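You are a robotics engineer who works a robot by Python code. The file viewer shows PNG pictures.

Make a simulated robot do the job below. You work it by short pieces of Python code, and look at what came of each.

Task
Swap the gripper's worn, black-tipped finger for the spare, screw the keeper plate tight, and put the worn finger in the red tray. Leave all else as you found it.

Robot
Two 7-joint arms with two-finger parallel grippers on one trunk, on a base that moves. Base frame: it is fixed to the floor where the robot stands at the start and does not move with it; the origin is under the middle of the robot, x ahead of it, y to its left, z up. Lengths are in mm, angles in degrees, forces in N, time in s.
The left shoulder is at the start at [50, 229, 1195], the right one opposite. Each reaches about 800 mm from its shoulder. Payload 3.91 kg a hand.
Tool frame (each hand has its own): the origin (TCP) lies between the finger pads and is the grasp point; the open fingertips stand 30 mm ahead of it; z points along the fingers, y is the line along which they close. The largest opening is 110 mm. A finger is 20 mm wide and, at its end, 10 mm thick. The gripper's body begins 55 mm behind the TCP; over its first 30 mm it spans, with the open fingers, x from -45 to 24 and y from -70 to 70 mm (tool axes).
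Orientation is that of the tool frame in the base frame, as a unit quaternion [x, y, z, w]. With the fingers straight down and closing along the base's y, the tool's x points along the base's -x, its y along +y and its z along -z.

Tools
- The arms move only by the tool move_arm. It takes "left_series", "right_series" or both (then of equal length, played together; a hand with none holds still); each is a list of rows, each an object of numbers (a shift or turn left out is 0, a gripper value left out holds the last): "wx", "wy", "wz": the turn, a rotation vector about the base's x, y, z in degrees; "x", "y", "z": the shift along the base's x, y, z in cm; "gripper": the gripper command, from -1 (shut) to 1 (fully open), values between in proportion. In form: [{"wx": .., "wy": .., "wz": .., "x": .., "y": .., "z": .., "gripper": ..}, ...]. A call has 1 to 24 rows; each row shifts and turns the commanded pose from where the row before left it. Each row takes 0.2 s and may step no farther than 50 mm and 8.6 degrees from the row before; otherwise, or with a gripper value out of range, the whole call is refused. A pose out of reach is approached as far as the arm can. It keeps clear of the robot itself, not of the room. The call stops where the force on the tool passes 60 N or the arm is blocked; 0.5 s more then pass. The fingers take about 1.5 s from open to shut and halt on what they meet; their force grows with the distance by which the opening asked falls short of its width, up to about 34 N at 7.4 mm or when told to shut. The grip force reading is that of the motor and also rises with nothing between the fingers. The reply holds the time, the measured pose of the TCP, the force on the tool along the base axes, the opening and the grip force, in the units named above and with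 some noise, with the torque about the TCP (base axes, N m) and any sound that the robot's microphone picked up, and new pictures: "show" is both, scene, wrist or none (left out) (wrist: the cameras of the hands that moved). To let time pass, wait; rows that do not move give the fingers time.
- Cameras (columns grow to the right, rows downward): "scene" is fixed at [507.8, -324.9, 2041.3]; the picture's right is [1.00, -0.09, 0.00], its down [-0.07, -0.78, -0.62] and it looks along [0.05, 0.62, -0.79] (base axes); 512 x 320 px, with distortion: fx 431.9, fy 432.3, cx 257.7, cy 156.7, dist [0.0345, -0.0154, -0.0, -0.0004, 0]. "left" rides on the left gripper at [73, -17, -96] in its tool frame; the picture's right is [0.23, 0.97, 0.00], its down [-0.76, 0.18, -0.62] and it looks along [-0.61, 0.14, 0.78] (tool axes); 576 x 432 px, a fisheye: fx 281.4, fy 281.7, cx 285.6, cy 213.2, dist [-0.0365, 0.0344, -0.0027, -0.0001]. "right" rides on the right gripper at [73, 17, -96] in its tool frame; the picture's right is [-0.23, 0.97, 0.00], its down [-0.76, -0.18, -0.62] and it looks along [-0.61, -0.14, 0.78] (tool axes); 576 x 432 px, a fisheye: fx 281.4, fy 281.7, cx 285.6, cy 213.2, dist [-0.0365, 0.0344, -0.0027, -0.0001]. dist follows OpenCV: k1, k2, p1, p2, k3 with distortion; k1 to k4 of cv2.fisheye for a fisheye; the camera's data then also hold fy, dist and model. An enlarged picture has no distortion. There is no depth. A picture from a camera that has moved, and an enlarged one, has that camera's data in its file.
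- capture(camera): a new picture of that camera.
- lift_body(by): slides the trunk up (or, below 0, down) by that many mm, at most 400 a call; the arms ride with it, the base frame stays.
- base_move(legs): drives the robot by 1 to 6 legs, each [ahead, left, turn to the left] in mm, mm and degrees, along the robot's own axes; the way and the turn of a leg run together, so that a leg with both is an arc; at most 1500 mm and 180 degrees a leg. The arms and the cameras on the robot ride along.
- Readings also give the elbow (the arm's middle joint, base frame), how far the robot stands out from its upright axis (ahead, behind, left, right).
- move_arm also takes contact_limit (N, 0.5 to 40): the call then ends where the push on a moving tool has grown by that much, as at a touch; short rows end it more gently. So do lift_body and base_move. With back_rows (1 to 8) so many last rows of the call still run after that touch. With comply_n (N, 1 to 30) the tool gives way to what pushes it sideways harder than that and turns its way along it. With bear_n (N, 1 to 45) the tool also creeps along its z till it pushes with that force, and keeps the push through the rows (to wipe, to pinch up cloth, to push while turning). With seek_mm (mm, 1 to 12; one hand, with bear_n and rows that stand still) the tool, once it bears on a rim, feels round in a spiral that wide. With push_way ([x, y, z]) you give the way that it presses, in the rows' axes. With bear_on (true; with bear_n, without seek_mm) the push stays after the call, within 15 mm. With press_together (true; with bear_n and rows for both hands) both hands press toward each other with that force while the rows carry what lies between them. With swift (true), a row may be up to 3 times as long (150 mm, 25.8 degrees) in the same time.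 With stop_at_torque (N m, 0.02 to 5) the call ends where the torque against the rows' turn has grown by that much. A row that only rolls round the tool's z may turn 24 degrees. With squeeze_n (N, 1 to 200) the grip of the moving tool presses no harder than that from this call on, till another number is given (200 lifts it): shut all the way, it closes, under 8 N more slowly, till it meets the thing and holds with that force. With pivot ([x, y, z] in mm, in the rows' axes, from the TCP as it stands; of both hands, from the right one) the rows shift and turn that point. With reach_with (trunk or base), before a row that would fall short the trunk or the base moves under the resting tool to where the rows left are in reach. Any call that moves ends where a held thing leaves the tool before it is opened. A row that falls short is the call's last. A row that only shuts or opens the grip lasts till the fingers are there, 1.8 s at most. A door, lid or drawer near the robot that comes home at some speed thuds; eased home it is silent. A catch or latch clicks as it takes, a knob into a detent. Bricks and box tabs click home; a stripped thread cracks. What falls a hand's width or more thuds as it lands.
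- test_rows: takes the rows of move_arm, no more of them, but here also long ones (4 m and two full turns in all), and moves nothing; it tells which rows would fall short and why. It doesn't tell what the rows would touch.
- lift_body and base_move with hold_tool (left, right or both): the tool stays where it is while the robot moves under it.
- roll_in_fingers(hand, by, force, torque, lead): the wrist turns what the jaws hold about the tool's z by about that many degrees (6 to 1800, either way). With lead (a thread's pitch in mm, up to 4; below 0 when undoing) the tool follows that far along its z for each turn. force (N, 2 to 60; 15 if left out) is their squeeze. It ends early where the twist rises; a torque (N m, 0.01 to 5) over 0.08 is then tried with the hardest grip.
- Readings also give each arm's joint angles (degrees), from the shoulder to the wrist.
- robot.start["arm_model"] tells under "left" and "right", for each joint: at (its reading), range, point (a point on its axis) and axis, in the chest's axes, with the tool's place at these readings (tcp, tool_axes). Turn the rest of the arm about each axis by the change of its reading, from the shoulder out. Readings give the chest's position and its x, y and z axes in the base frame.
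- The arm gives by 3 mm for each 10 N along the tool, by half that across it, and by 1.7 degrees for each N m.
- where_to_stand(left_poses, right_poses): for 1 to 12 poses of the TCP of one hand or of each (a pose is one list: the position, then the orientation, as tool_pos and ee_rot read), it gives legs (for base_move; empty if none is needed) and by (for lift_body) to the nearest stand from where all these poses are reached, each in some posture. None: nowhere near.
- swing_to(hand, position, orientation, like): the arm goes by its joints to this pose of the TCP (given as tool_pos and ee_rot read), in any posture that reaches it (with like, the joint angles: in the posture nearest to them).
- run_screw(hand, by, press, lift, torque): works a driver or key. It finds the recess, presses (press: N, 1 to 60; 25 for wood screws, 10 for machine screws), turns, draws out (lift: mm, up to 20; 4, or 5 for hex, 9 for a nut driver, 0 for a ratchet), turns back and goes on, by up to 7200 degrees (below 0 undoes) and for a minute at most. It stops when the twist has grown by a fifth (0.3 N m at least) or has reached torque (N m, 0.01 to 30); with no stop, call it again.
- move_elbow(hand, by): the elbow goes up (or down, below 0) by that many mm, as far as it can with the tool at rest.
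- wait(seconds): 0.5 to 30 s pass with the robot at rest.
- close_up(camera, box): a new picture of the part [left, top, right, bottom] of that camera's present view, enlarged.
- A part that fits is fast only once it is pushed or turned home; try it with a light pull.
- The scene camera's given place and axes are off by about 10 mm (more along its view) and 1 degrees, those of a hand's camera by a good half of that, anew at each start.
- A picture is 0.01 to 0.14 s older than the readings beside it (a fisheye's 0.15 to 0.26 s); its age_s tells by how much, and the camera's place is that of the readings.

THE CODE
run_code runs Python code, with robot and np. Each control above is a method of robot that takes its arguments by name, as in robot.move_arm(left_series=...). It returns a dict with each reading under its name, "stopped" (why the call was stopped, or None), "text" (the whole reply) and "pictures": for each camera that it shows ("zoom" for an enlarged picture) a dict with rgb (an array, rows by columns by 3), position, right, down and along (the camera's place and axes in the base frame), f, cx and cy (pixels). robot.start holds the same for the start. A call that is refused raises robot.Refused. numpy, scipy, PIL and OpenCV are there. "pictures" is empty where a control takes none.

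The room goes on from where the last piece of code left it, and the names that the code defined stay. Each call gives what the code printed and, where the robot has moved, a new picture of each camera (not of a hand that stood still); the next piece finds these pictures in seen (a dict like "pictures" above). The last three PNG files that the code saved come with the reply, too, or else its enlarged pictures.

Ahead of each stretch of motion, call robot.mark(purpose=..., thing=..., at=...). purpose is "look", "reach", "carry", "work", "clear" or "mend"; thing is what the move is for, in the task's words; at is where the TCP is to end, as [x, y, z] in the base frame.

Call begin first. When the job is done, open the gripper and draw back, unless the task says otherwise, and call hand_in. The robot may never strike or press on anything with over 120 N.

Request:
begin()

```text
The code runs in /workdir/runs/start0.
time_s: 0.0
left_tool_pos: [195.5, 669.9, 1141.7]
left_ee_rot: [0.0, 1.0, 0.001, -0.001]
left_ft_force: [-0.4, 0.2, 0.7]
left_moment: [0.01, 0.0, 0.02]
left_gripper_width: 110.2
left_grasp_force: 0.1
left_joint angles: [43.7, 123.2, -50.5, 82.7, 113.3, -91.3, -31.6]
left_elbow: [-46.4, 499.7, 1319.9]
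right_tool_pos: [350.7, 31.8, 1196.5]
right_ee_rot: [0.0, 1.0, 0.001, 0.0]
right_ft_force: [-0.1, -0.6, 0.4]
right_moment: [0.0, -0.01, 0.01]
right_gripper_width: 109.9
right_grasp_force: 0.0
right_joint angles: [103.8, 7.0, -69.2, 95.1, -73.3, 110.4, -86.3]
right_elbow: [350.4, -248.1, 1275.8]
trunk travel left (down, up): [-415.0, 88.0]
robot x, y, heading: [-0.4, -1.2, 0.2]
stands out: [413.0, 295.0, 740.0, 306.0]
chest position: [0.0, -0.3, 1194.6]
chest axes: [[1.0, 0.0, 0.0], [0.0, 1.0, 0.0], [0.0, 0.0, 1.0]]
at 0 s; pictures: scene, right, left
```

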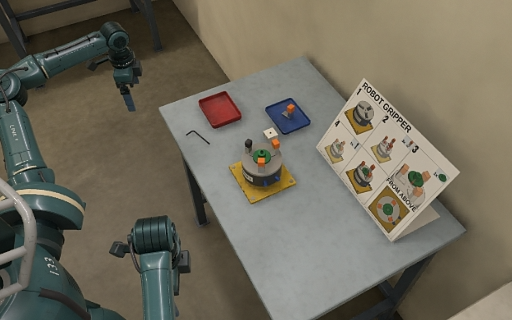

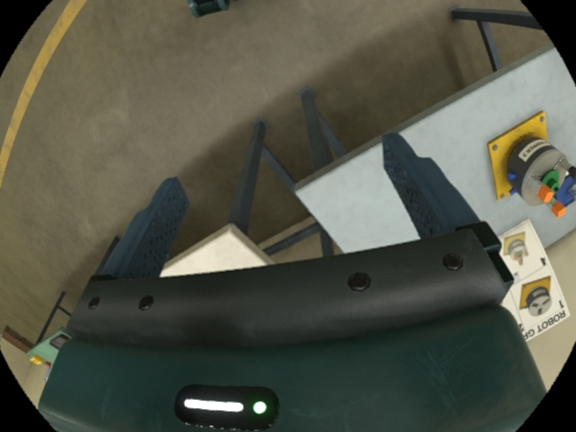

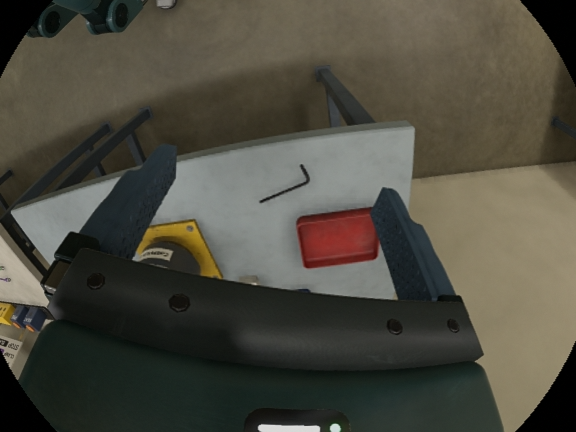

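```python
from PIL import Image
import cv2, json
def save(p,name,scale=1):
    im=Image.fromarray(p['rgb'] if isinstance(p,dict) else p)
    if scale!=1: im=im.resize((int(im.width*scale),int(im.height*scale)),Image.LANCZOS)
    im.save(name)
print(robot.start.keys())
print(robot.start['arm_model'])
r=robot.close_up(camera='scene',box=[310,70,470,245]); z_card=r['pictures']['zoom']; print(r['text']); print({k:v for k,v in z_card.items() if k!='rgb'}, z_card['rgb'].shape)
r=robot.close_up(camera='scene',box=[220,120,305,210]); z_grip=r['pictures']['zoom']
r=robot.close_up(camera='scene',box=[245,85,325,150]); z_blue=r['pictures']['zoom']
```

```text
dict_keys(['stopped', 'text', 'time_s', 'left_tool_pos', 'left_ee_rot', 'left_ft_force', 'left_moment', 'left_gripper_width', 'left_grasp_force', 'left_joint angles', 'left_elbow', 'right_tool_pos', 'right_ee_rot', 'right_ft_force', 'right_moment', 'right_gripper_width', 'right_grasp_force', 'right_joint angles', 'right_elbow', 'trunk travel left (down, up)', 'robot x, y, heading', 'stands out', 'chest position', 'chest axes', 'pictures', 'arm_model'])
{'left': {'at': [43.71, 123.15, -50.46, 82.71, 113.3, -91.35, -31.64], 'range': [[-66.0, 170.0], [-23.0, 147.0], [-147.0, 147.0], [2.0, 144.0], [-164.0, 164.0], [-115.0, 115.0], [-172.0, 172.0]], 'point': [[50.0, 164.6, 0.0], [50.0, 229.0, 0.0], [14.9, 306.9, 36.8], [-49.0, 497.0, 122.0], [22.9, 562.9, 132.2], [196.5, 669.9, 137.0], [196.5, 669.9, 82.0]], 'axis': [[0.0, -1.0, 0.0], [0.7229, 0.0, 0.691], [0.3779, -0.8372, -0.3953], [-0.1891, 0.3482, -0.9182], [-0.8511, -0.5245, -0.0236], [0.5247, -0.8513, 0.0], [0.0, -0.0001, 1.0]], 'slides': [False, False, False, False, False, False, False], 'tcp': [196.5, 669.9, -53.0], 'tool_axes': [[-1.0, -0.0001, 0.0], [-0.0001, 1.0, 0.0001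], [0.0, 0.0001, -1.0]]}, 'right': {'at': [103.85, 7.02, -69.19, 95.06, -73.3, 110.41, -86.34], 'range': [[-66.0, 170.0], [-23.0, 147.0], [-147.0, 147.0], [2.0, 144.0], [-164.0, 164.0], [-115.0, 115.0], [-172.0, 172.0]], 'point': [[50.0, -164.6, 0.0], [50.0, -229.0, 0.0], [139.6, -240.4, 22.1], [349.3, -248.3, 81.1], [362.8, -159.4, 120.1], [350.7, 31.4, 191.4], [350.7, 31.4, 136.4]], 'axis': [[0.0, -1.0, 0.0], [0.2394, 0.0, -0.9709], [0.9637, -0.1221, 0.2376], [-0.2659, -0.3526, 0.8972], [-0.0592, 0.9349, 0.3498], [-0.998, -0.0631, -0.0003], [0.0002, 0.0012, -1.0]], 'slides': [False, False, False, False, False, False, False], 'tcp': [350.8, 31.6, 1.4], 'tool_axes': [[-1.0, 0.0007, -0.0002], [0.0007, 1.0, 0.0012], [0.0002, 0.0012, -1.0]]}}
1.83 times; it has an f, cx and cy of its own
{'position': array([ 507.8, -324.9, 2041.3]), 'right': array([ 0.9964, -0.085 ,  0.    ]), 'down': array([-0.0668, -0.7829, -0.6185]), 'along': array([ 0.0526,  0.6163, -0.7857]), 'f': 791.9, 'cx': 32.3, 'cy': 158.5, 'age_s': 0.065} (320, 512, 3)
at 0 s; pictures: 002_zoom.png, 003_zoom.png, 004_zoom.png
```

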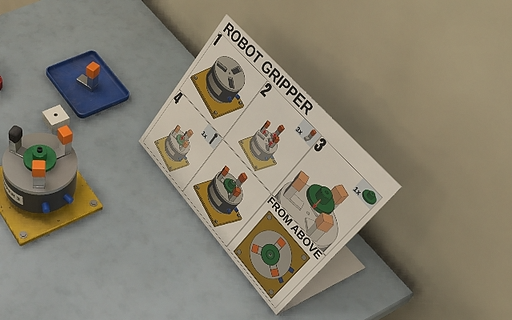

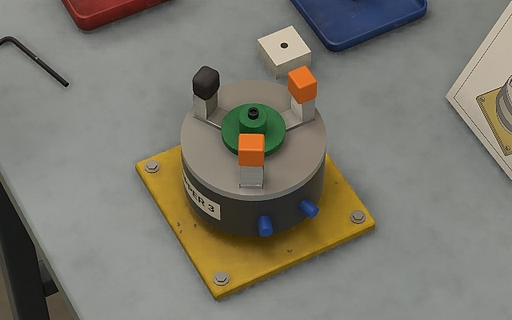

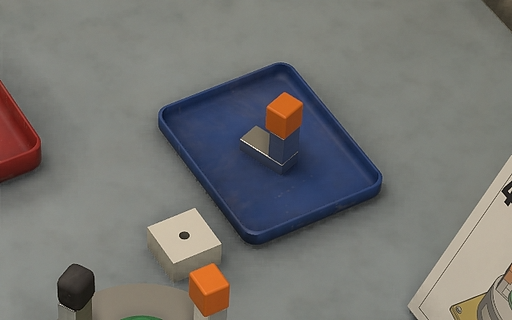

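```python
def zoom(cam,box,name=None,scale=2):
    r=robot.close_up(camera=cam,box=box); p=r['pictures']['zoom']
    if name: save(p,name,scale)
    return p
a=zoom('scene',[340,90,425,170],'a.png')
b=zoom('scene',[315,125,400,205],'b.png')
c=zoom('scene',[375,150,460,215],'c.png')
```

```text
at 0 s; pictures: a.png, b.png, c.png
```

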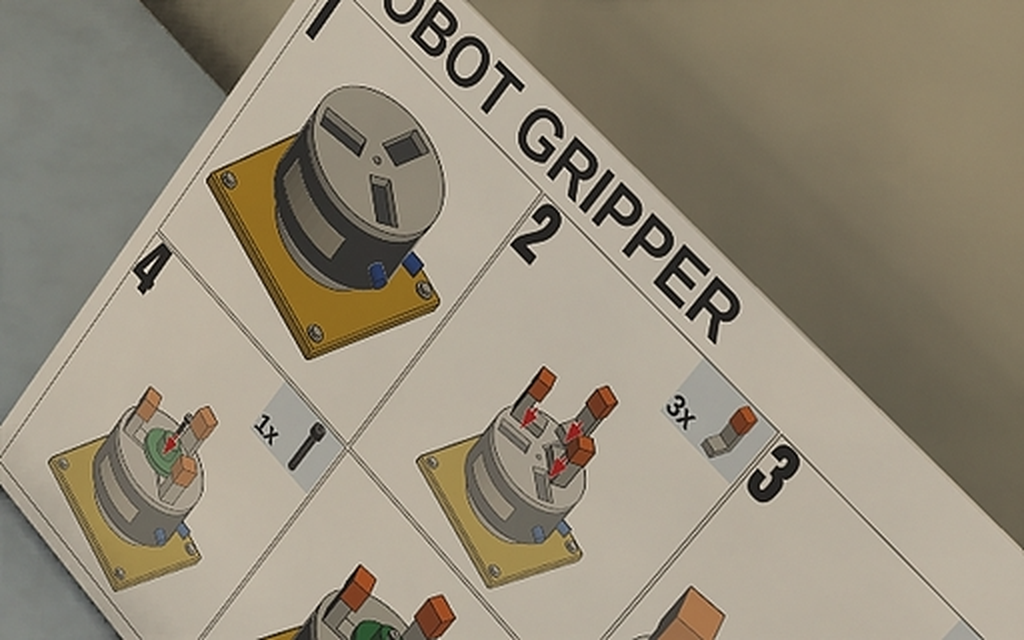

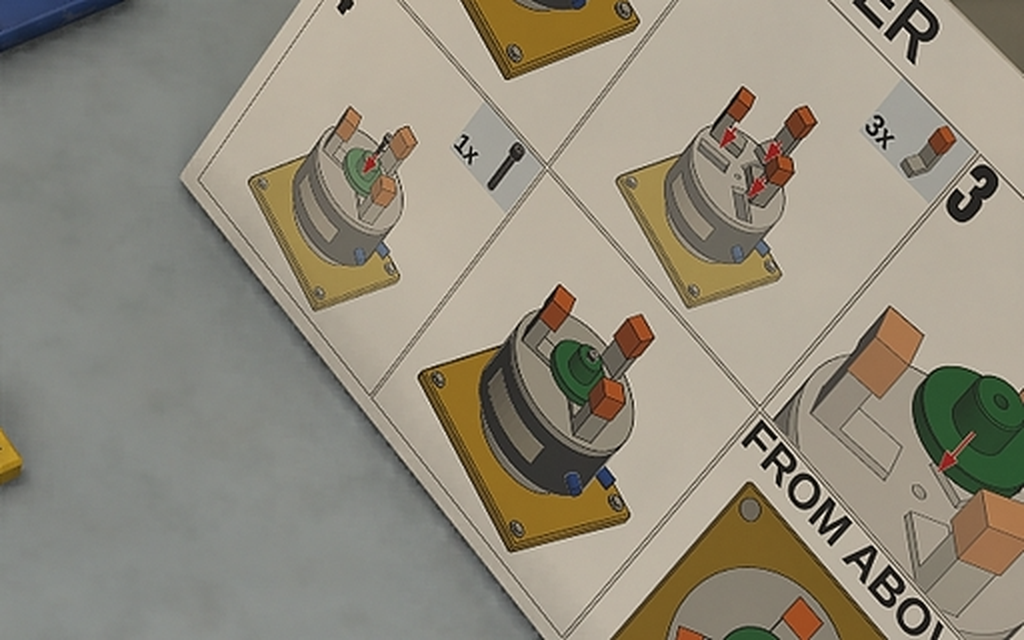

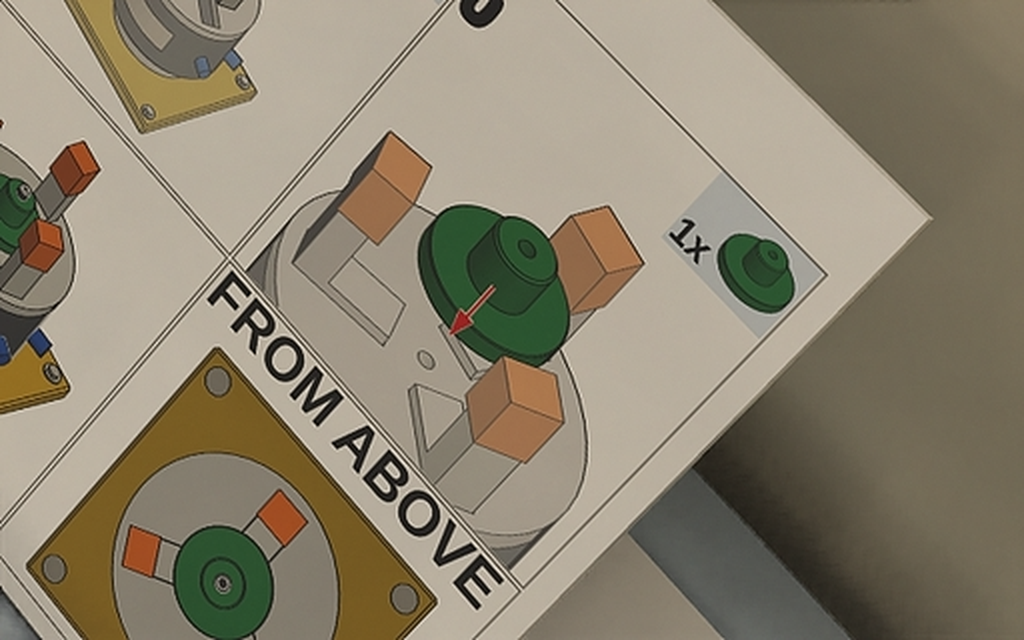

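```python
zg=zoom('scene',[235,135,290,175],'a.png')
zk=zoom('scene',[170,115,230,155],'b.png')
zl=zoom('left',[240,150,336,222],'c.png')
for p in (zg,zk,zl): print({k:v for k,v in p.items() if k!='rgb'}, p['rgb'].shape)
for k,p in robot.start['pictures'].items(): print(k,{k:v for k,v in p.items() if k!='rgb'})
```

```text
{'position': array([ 507.8, -324.9, 2041.3]), 'right': array([ 0.9964, -0.085 ,  0.    ]), 'down': array([-0.0668, -0.7829, -0.6185]), 'along': array([ 0.0526,  0.6163, -0.7857]), 'f': 3457.6, 'cx': 217.6, 'cy': 173.3, 'age_s': 0.065} (320, 512, 3)
{'position': array([ 507.8, -324.9, 2041.3]), 'right': array([ 0.9964, -0.085 ,  0.    ]), 'down': array([-0.0668, -0.7829, -0.6185]), 'along': array([ 0.0526,  0.6163, -0.7857]), 'f': 3464.6, 'cx': 718.2, 'cy': 333.7, 'age_s': 0.065} (320, 512, 3)
{'position': array([ 122.7,  654. , 1237.3]), 'right': array([-2.259e-01,  9.741e-01,  9.000e-04]), 'down': array([0.7622, 0.1762, 0.6229]), 'along': array([ 0.6067,  0.1414, -0.7822]), 'f': 1637.7, 'cx': 273.0, 'cy': 451.7, 'age_s': 0.185} (576, 576, 3)
scene {'position': array([ 507.8, -324.9, 2041.3]), 'right': array([ 0.9964, -0.085 ,  0.    ]), 'down': array([-0.0668, -0.7829, -0.6185]), 'along': array([ 0.0526,  0.6163, -0.7857]), 'f': 431.9, 'cx': 257.7, 'cy': 156.7, 'fy': 432.3, 'dist': array([ 0.0345, -0.0154, -0.    , -0.0004,  0.    ]), 'model': 'radial', 'age_s': 0.065}
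right {'position': array([ 279.3,   49. , 1292.3]), 'right': array([0.229 , 0.9734, 0.0018]), 'down': array([ 0.7609, -0.1802,  0.6234]), 'along': array([ 0.6072, -0.1414, -0.7819]), 'f': 281.4, 'cx': 285.6, 'cy': 213.2, 'fy': 281.7, 'dist': array([-0.0365,  0.0344, -0.0027, -0.0001]), 'model': 'fisheye', 'age_s': 0.219}
left {'position': array([ 122.7,  654. , 1237.3]), 'right': array([-2.259e-01,  9.741e-01,  9.000e-04]), 'down': array([0.7622, 0.1762, 0.6229]), 'along': array([ 0.6067,  0.1414, -0.7822]), 'f': 281.4, 'cx': 285.6, 'cy': 213.2, 'fy': 281.7, 'dist': array([-0.0365,  0.0344, -0.0027, -0.0001]), 'model': 'fisheye', 'age_s': 0.185}
at 0 s; pictures: a.png, b.png, c.png
```

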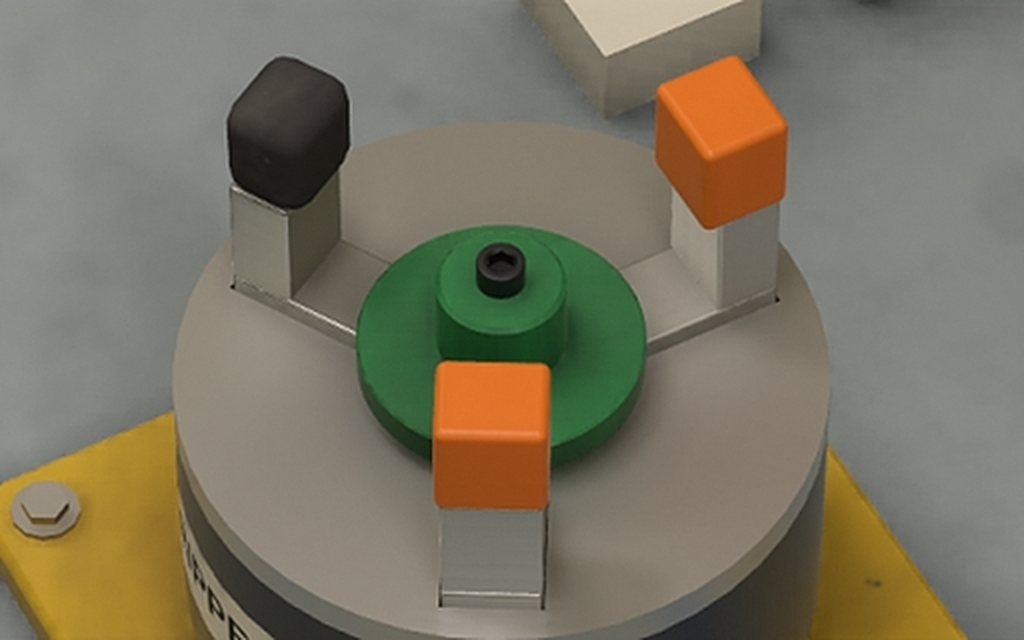

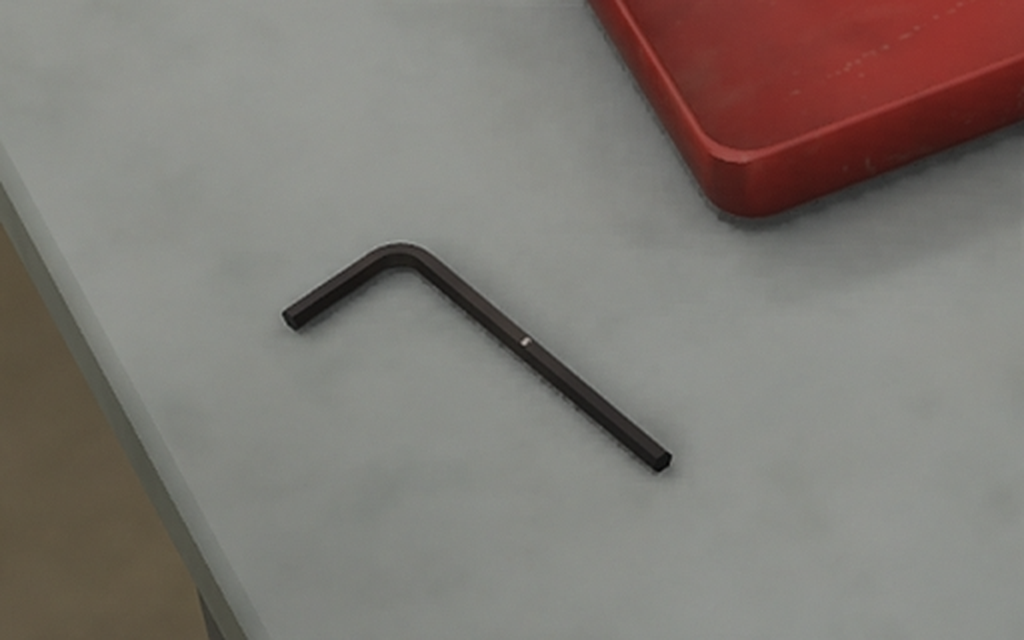

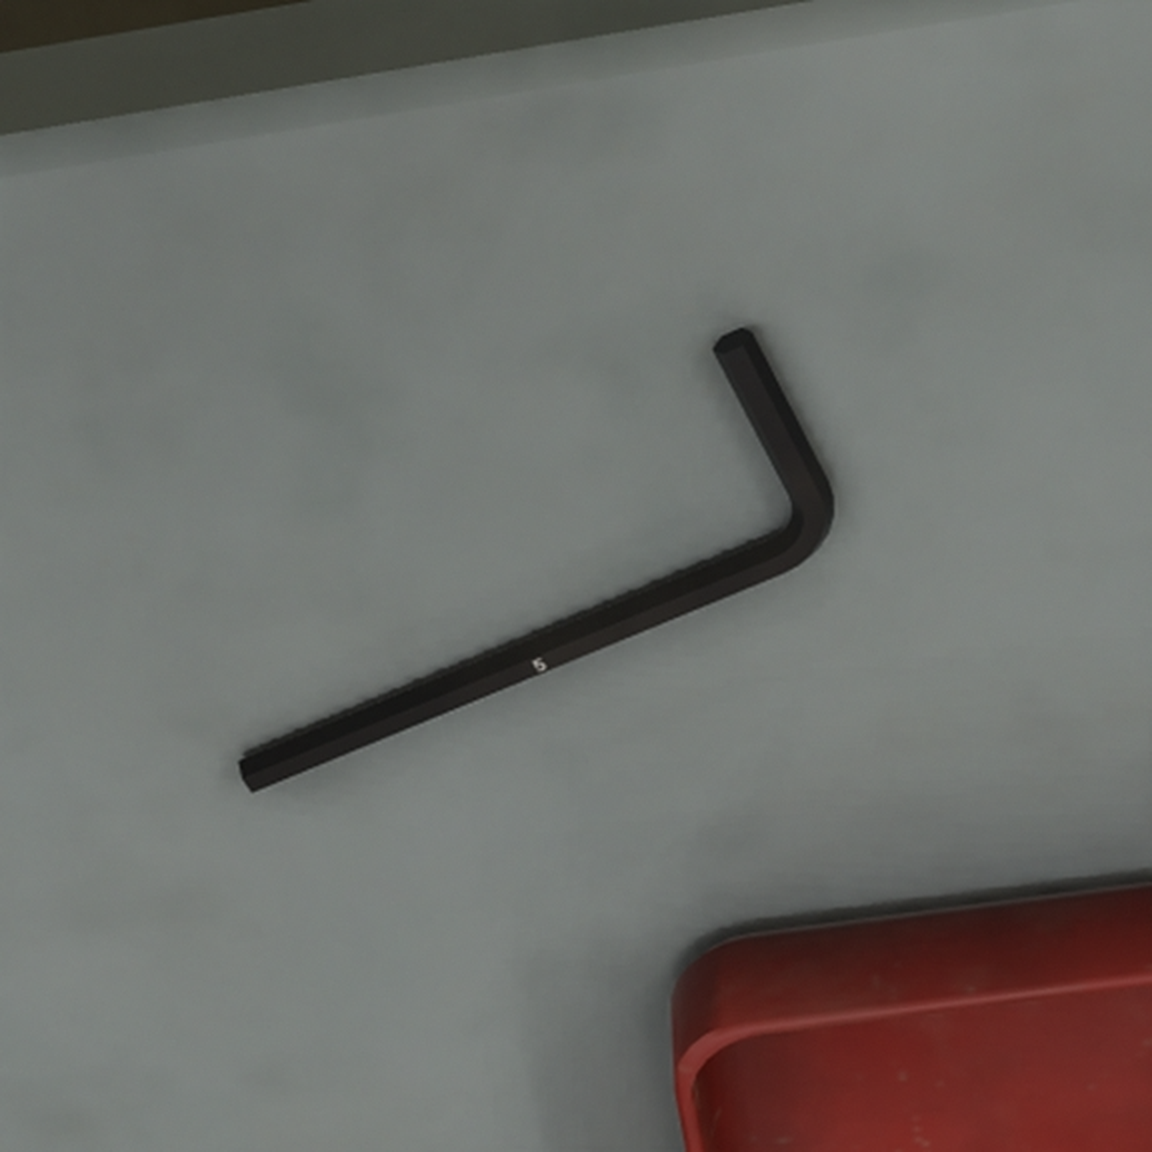

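```python
from scipy.spatial.transform import Rotation as Rot
from scipy.optimize import least_squares
np.set_printoptions(precision=2,suppress=True)
def ray(p,u,v):
    if 'dist' in p:
        K=np.array([[p['f'],0,p['cx']],[0,p['fy'],p['cy']],[0,0,1]])
        pt=np.array([[[u,v]]],float)
        if p['model']=='fisheye': x,y=cv2.fisheye.undistortPoints(pt,K,np.array(p['dist']))[0,0]
        else: x,y=cv2.undistortPoints(pt,K,np.array(p['dist']))[0,0]
    else:
        x=(u-p['cx'])/p['f']; y=(v-p['cy'])/p['f']
    d=x*np.array(p['right'])+y*np.array(p['down'])+np.array(p['along'])
    return np.array(p['position'],float), d/np.linalg.norm(d)
def ray2(p,u,v,s=2): return ray(p,(u+.5)/s-.5,(v+.5)/s-.5)
def tri(rs):
    A=np.zeros((3,3));b=np.zeros(3)
    for o,d in rs:
        M=np.eye(3)-np.outer(d,d);A+=M;b+=M@o
    X=np.linalg.solve(A,b)
    return X,[round(float(np.linalg.norm(np.cross(X-o,d))),2) for o,d in rs]
def onz(r,z):
    o,d=r; return o+d*(z-o[2])/d[2]
def proj(p,X):
    X=np.atleast_2d(X)-np.array(p['position'])
    c=np.stack([X@np.array(p['right']),X@np.array(p['down']),X@np.array(p['along'])],1)
    if 'dist' in p:
        K=np.array([[p['f'],0,p['cx']],[0,p['fy'],p['cy']],[0,0,1]])
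        if p['model']=='fisheye': return cv2.fisheye.projectPoints(c[None].astype(float),np.zeros(3),np.zeros(3),K,np.array(p['dist']))[0][0]
        return cv2.projectPoints(c,np.zeros(3),np.zeros(3),K,np.array(p['dist']))[0][:,0]
    return np.stack([c[:,0]/c[:,2]*p['f']+p['cx'],c[:,1]/c[:,2]*p['f']+p['cy']],1)
print('long end',tri([ray2(zk,662,461),ray2(zl,246,775)]))
print('short end',tri([ray2(zk,290,320),ray2(zl,733,340)]))
print('bend',tri([ray2(zk,400,254),ray2(zl,808,535)]))
zr=zoom('right',[480,105,576,225],'a.png')
zl2=zoom('left',[130,205,270,290],'b.png')
zl3=zoom('left',[280,110,430,280],'c.png')
```

```text
long end (array([416.3 , 679.3 , 847.86]), [5.4, 5.4])
short end (array([331.8 , 731.38, 844.68]), [5.53, 5.53])
bend (array([357.66, 748.97, 845.95]), [4.6, 4.6])
at 0 s; pictures: a.png, b.png, c.png
```

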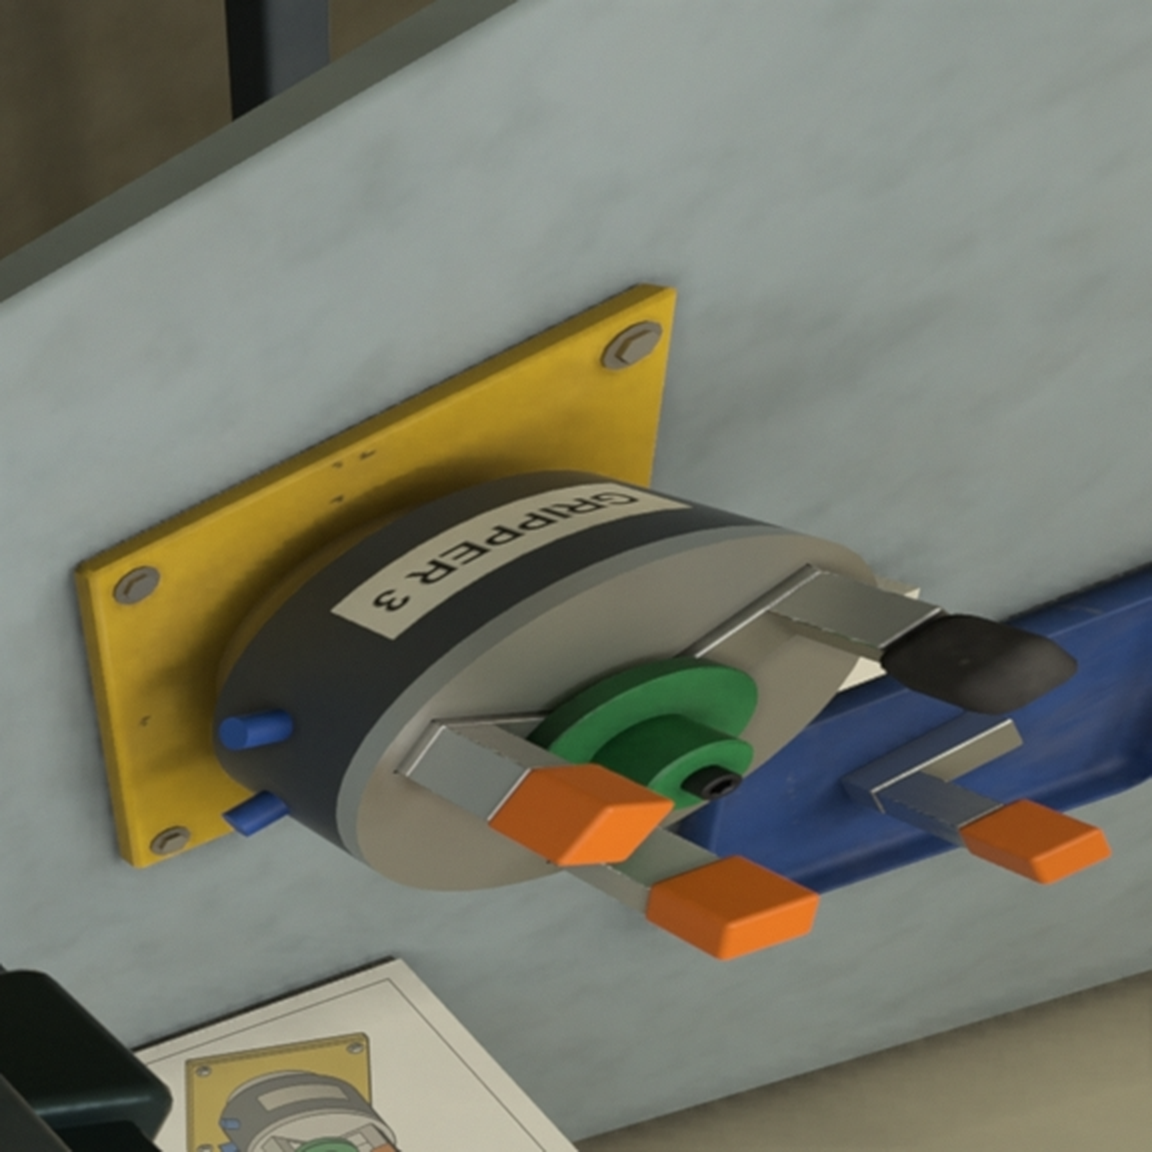

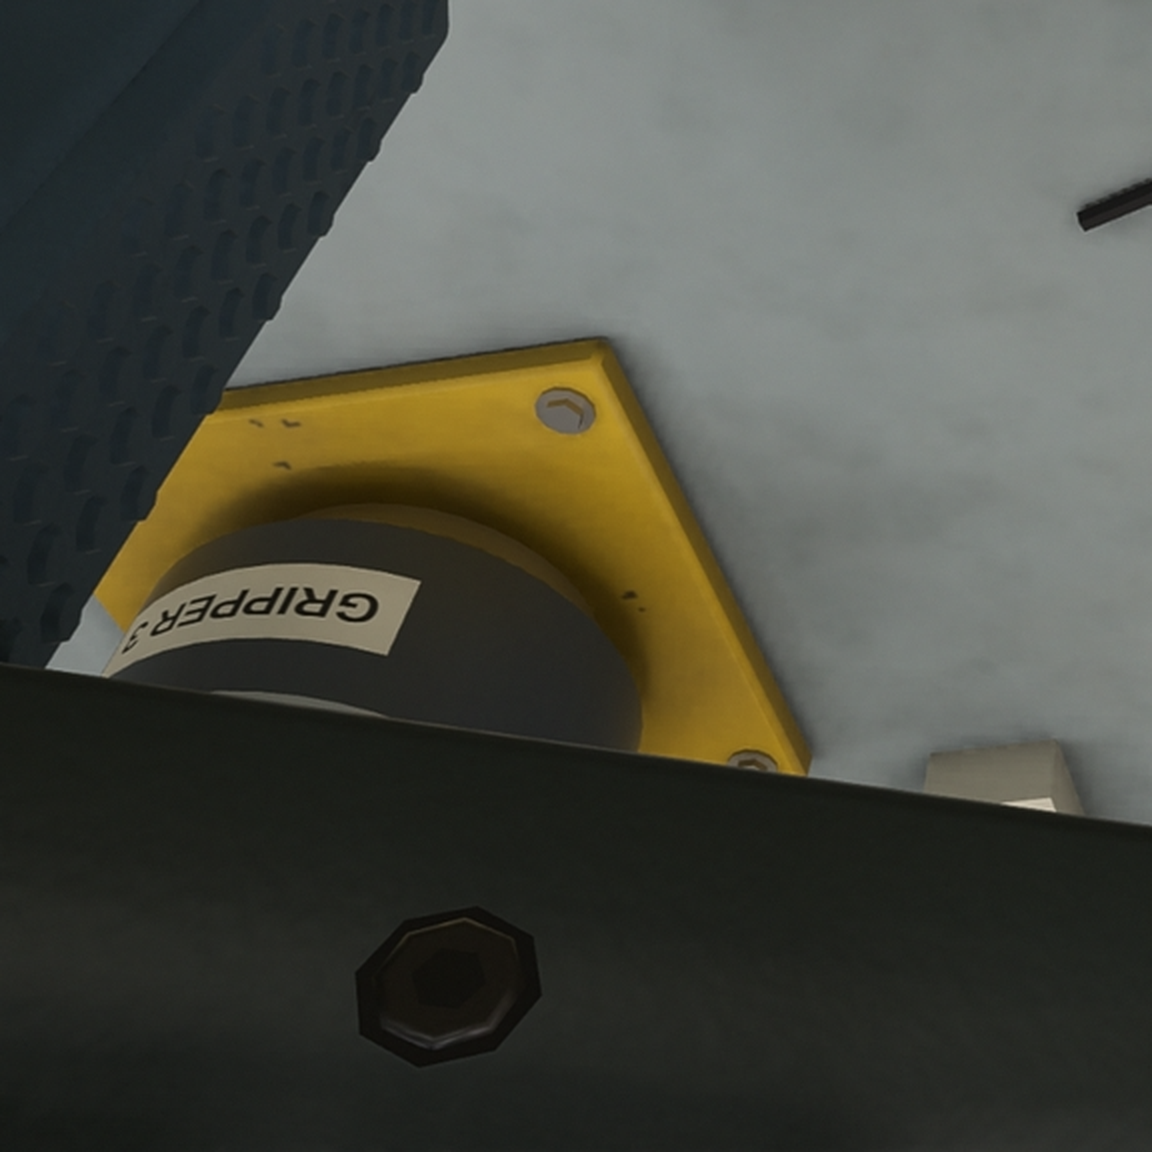

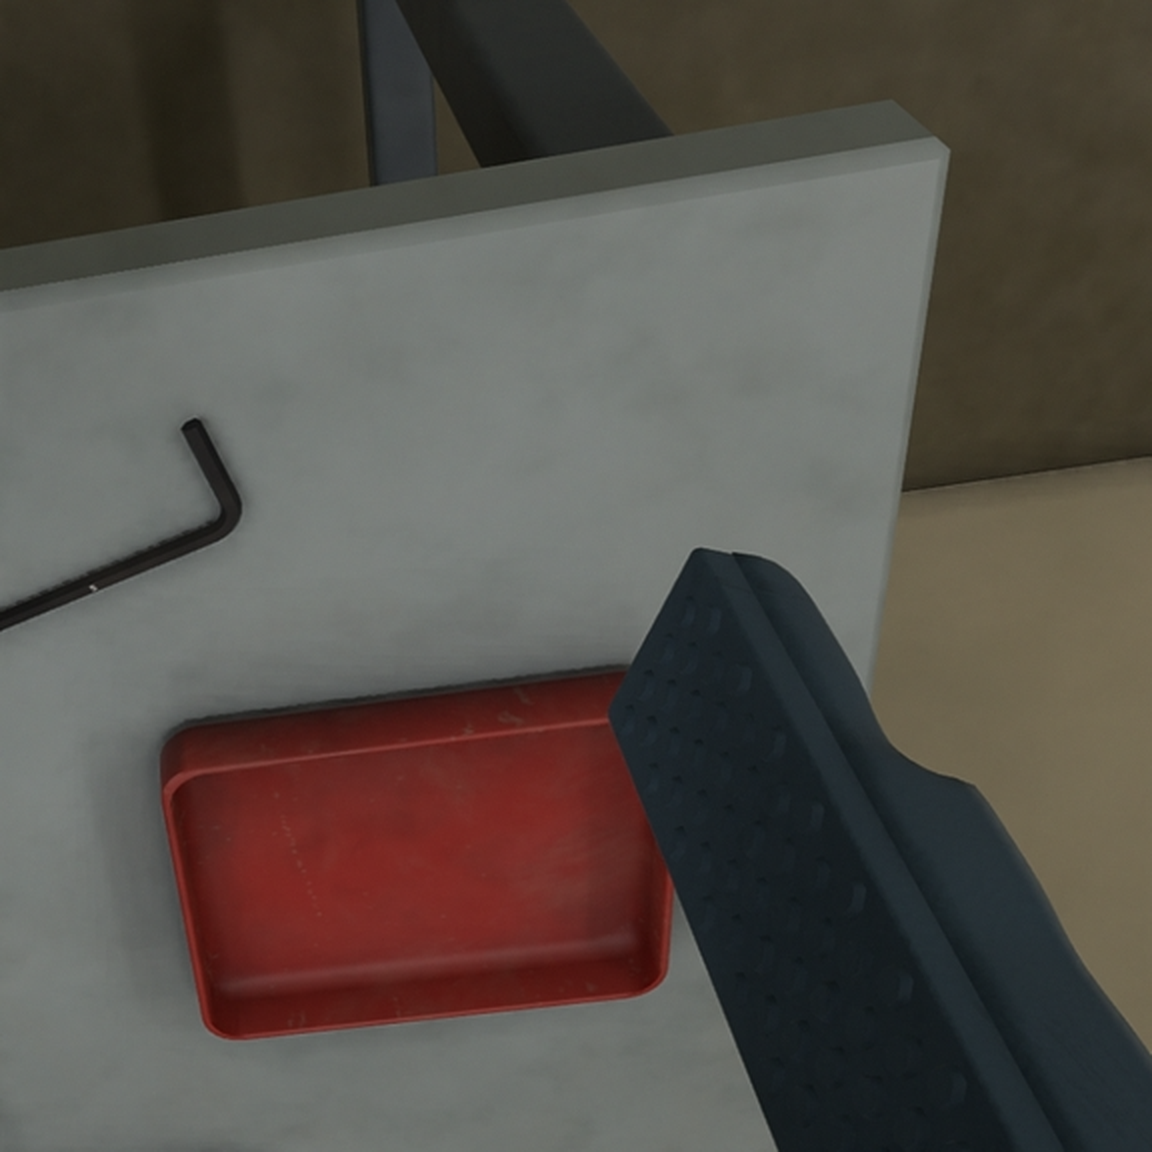

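```python
zs1=zoom('scene',[150,85,250,147],'a.png')
zs2=zoom('scene',[255,95,325,142],'b.png')
zs3=zoom('scene',[222,135,305,207],'c.png')
```

```text
at 0 s; pictures: a.png, b.png, c.png
```

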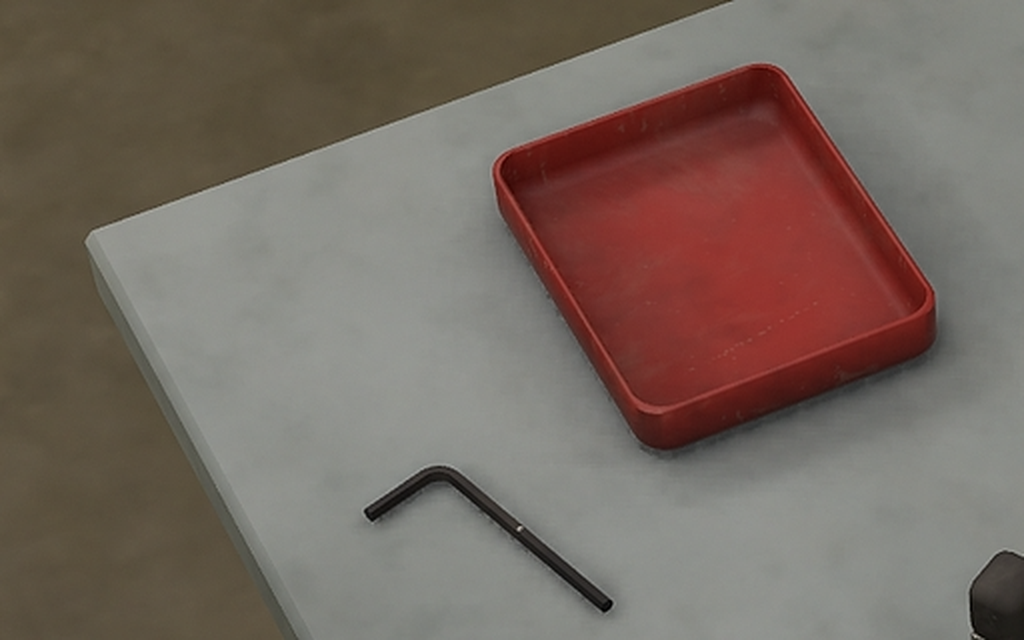

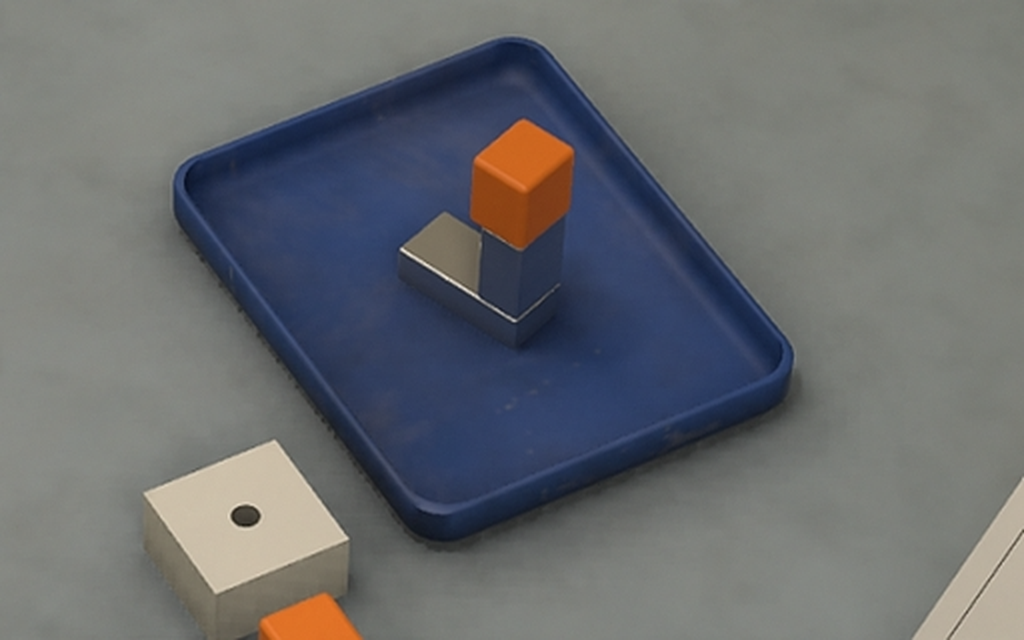

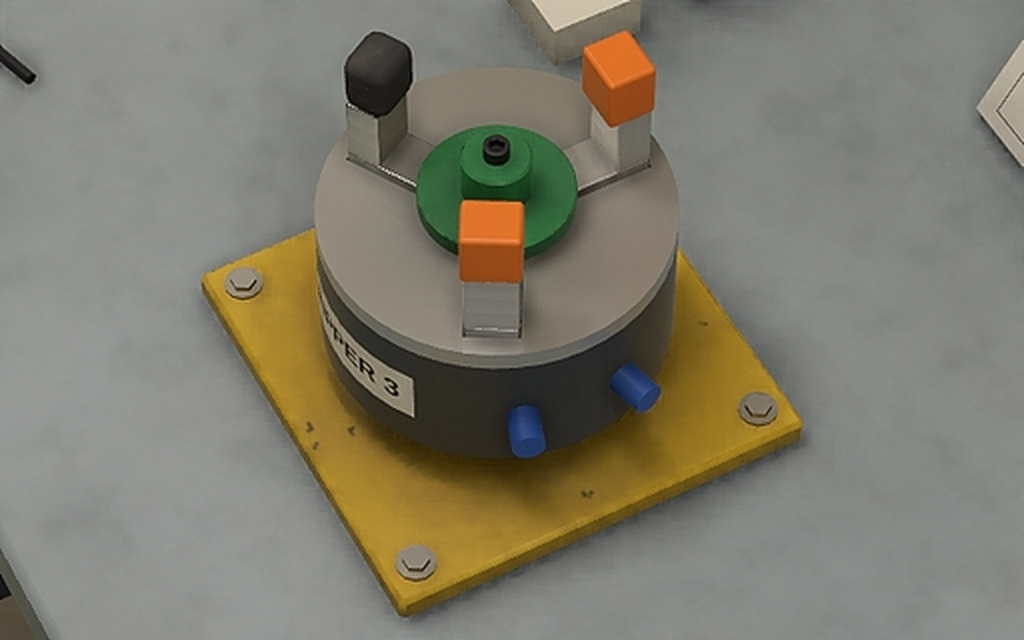

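```python
S0=robot.start['pictures']
for p in (zg,zk,zs1,zs2,zs3,z_card,z_grip,z_blue,S0['scene']): p['cam']='scene'
for p in (zl,zl2,zl3,S0['left']): p['cam']='left'
for p in (zr,S0['right']): p['cam']='right'
def zoom(cam,box,name=None,scale=2):
    r=robot.close_up(camera=cam,box=[int(round(b)) for b in box]); p=r['pictures']['zoom']; p['cam']=cam
    if name: save(p,name,scale)
    return p
CAL={c:np.zeros(6) for c in ('scene','left','right')}
def camR(p):
    R=np.stack([p['right'],p['down'],p['along']],1); U,_,Vt=np.linalg.svd(R); return U@Vt
def cor(p,cal=None):
    d=(cal or CAL)[p['cam']]; R=camR(p)
    q=dict(p); q['position']=np.array(p['position'])+R@d[3:]
    R2=R@Rot.from_rotvec(np.radians(d[:3])).as_matrix()
    q['right'],q['down'],q['along']=R2.T
    return q
OBS=[]
def ob(name,p,u,v,s=2,sig=1.0): OBS.append((name,p,(u+.5)/s-.5,(v+.5)/s-.5,sig))
ob('kL',zk,662,461);ob('kL',zl,246,775)
ob('kS',zk,290,320);ob('kS',zl,733,340)
ob('k5',zk,526,341);ob('k5',zl,539,664)
ob('b1',zs3,243,281);ob('b1',zr,636,348);ob('b1',zl2,566,415)
ob('b2',zs3,416,561);ob('b2',zr,140,587)
ob('b3',zs3,758,406);ob('b3',zr,173,842)
ob('scr',zg,500,262);ob('scr',zr,720,784)
ob('m1',zs3,352,431);ob('m1',zr,338,500);ob('m1',zl2,284,465)
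ob('m2',zs3,309,428);ob('m2',zr,367,455);ob('m2',zl2,290,424)
ob('m3',zs3,587,494);ob('m3',zr,145,720)
ob('tc',zs1,92,232,sig=2);ob('tc',zl3,940,165,sig=3)
ob('o1',zg,492,400,sig=2);ob('o1',zr,622,830,sig=2)
ob('o2',zg,722,105,sig=2);ob('o2',zr,770,926,sig=2)
ob('sp',zs2,523,154,sig=2);ob('sp',zr,1072,853,sig=2)
ob('spc',zs2,517,319);ob('spc',zr,877,794)
ob('spd',zs2,399,250);ob('spd',zr,1012,721)
def BA(OBS,cons=None,verbose=True):
    names=sorted({o[0] for o in OBS}); cams=['scene','left','right']
    X0=[]
    for n in names:
        rs=[ray(cor(o[1]),o[2],o[3]) for o in OBS if o[0]==n]
        X0.append(tri(rs)[0] if len(rs)>1 else onz(rs[0],850))
    x0=np.concatenate([CAL[c] for c in cams]+X0)
    def un(x): return {c:x[6*i:6*i+6] for i,c in enumerate(cams)},{n:x[18+3*i:21+3*i] for i,n in enumerate(names)}
    def f(x):
        cal,P=un(x); r=[]
        r+=list(cal['scene']/np.array([.6,.6,.6,6,6,12]))
        for c in cams[1:]: r+=list(cal[c]/np.array([.35,.35,.35,3.5,3.5,5]))
        cc={}
        for n,p,u,v,s in OBS:
            if id(p) not in cc: cc[id(p)]=cor(p,cal)
            r+=list((proj(cc[id(p)],P[n])[0]-[u,v])/s)
        if cons: r+=cons(P)
        return np.array(r)
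    s=least_squares(f,x0); cal,P=un(s.x)
    if verbose:
        print('cost',s.cost); 
        for c in cams: print(c,cal[c])
        for n in names: print(n,P[n])
    return cal,P,s
def cons(P): return [(P['b1'][2]-P['b2'][2])/.2,(P['b1'][2]-P['b3'][2])/.2,(P['kL'][2]-P['kS'][2])/.3,(P['kL'][2]-2.5-P['tc'][2])/1.5,(P['o1'][2]-P['o2'][2])/.4,(P['m1'][2]-P['m3'][2])/.2]+list(((P['b1']+P['b3'])/2-P['scr'])[:2]/.3)
CAL,P,s=BA(OBS,cons)
sc=cor(S0['scene']); zt=P['kL'][2]-2.5
for uv in [(160,107),(305,56),(465,231),(272,319),(330,319)]: print(uv,onz(ray(sc,*uv),zt))
print(onz(ray(cor(S0['right']),296,189),zt))
d=P['b3']-P['b2'];print(np.degrees(np.arctan2(d[1],d[0])))
for uv in [(316,147),(392,241),(440,217)]: print('card',uv,onz(ray(sc,*uv),zt))
```

```text
cost 4.774453725130159
scene [-0.1  -0.46  0.34 -1.48  2.19 -6.09]
left [ 0.03  0.    0.14 -0.27 -0.15  0.46]
right [ 0.17  0.06 -0.17  1.2   0.37 -0.23]
b1 [486.29 557.5  866.18]
b2 [541.81 424.41 866.17]
b3 [674.56 480.64 866.18]
k5 [375.49 711.72 857.23]
kL [405.44 675.2  854.77]
kS [321.52 725.45 854.71]
m1 [522.85 485.48 863.7 ]
m2 [507.12 488.16 863.97]
m3 [607.   449.04 863.69]
o1 [ 573.96  471.02 1003.86]
o2 [ 626.04  539.22 1003.89]
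scr [580.33 519.14 984.45]
sp [708.75 768.66 922.03]
spc [707.22 752.89 875.23]
spd [678.7  781.83 874.61]
tc [215.69 879.72 852.49]
(160, 107) [218.57 880.31 852.27]
(305, 56) [ 821.1  1128.71  852.27]
(465, 231) [1179.85  256.86  852.27]
(272, 319) [564.68  44.66 852.27]
(330, 319) [720.39  31.21 852.27]
[567.87   3.67 852.27]
22.960032986272704
card (316, 147) [783.97 627.26 852.27]
card (392, 241) [950.2  242.81 852.27]
card (440, 217) [1121.6   311.    852.27]
at 0 s; pictures: none, as the robot has not moved
```

```python
q1=zoom('scene',[0,120,320,320],'a.png')
q2=zoom('right',[150,0,560,280],'b.png')
q3=zoom('left',[0,0,400,220],'c.png')
```

```text
at 0 s; pictures: a.png, b.png, c.png
```

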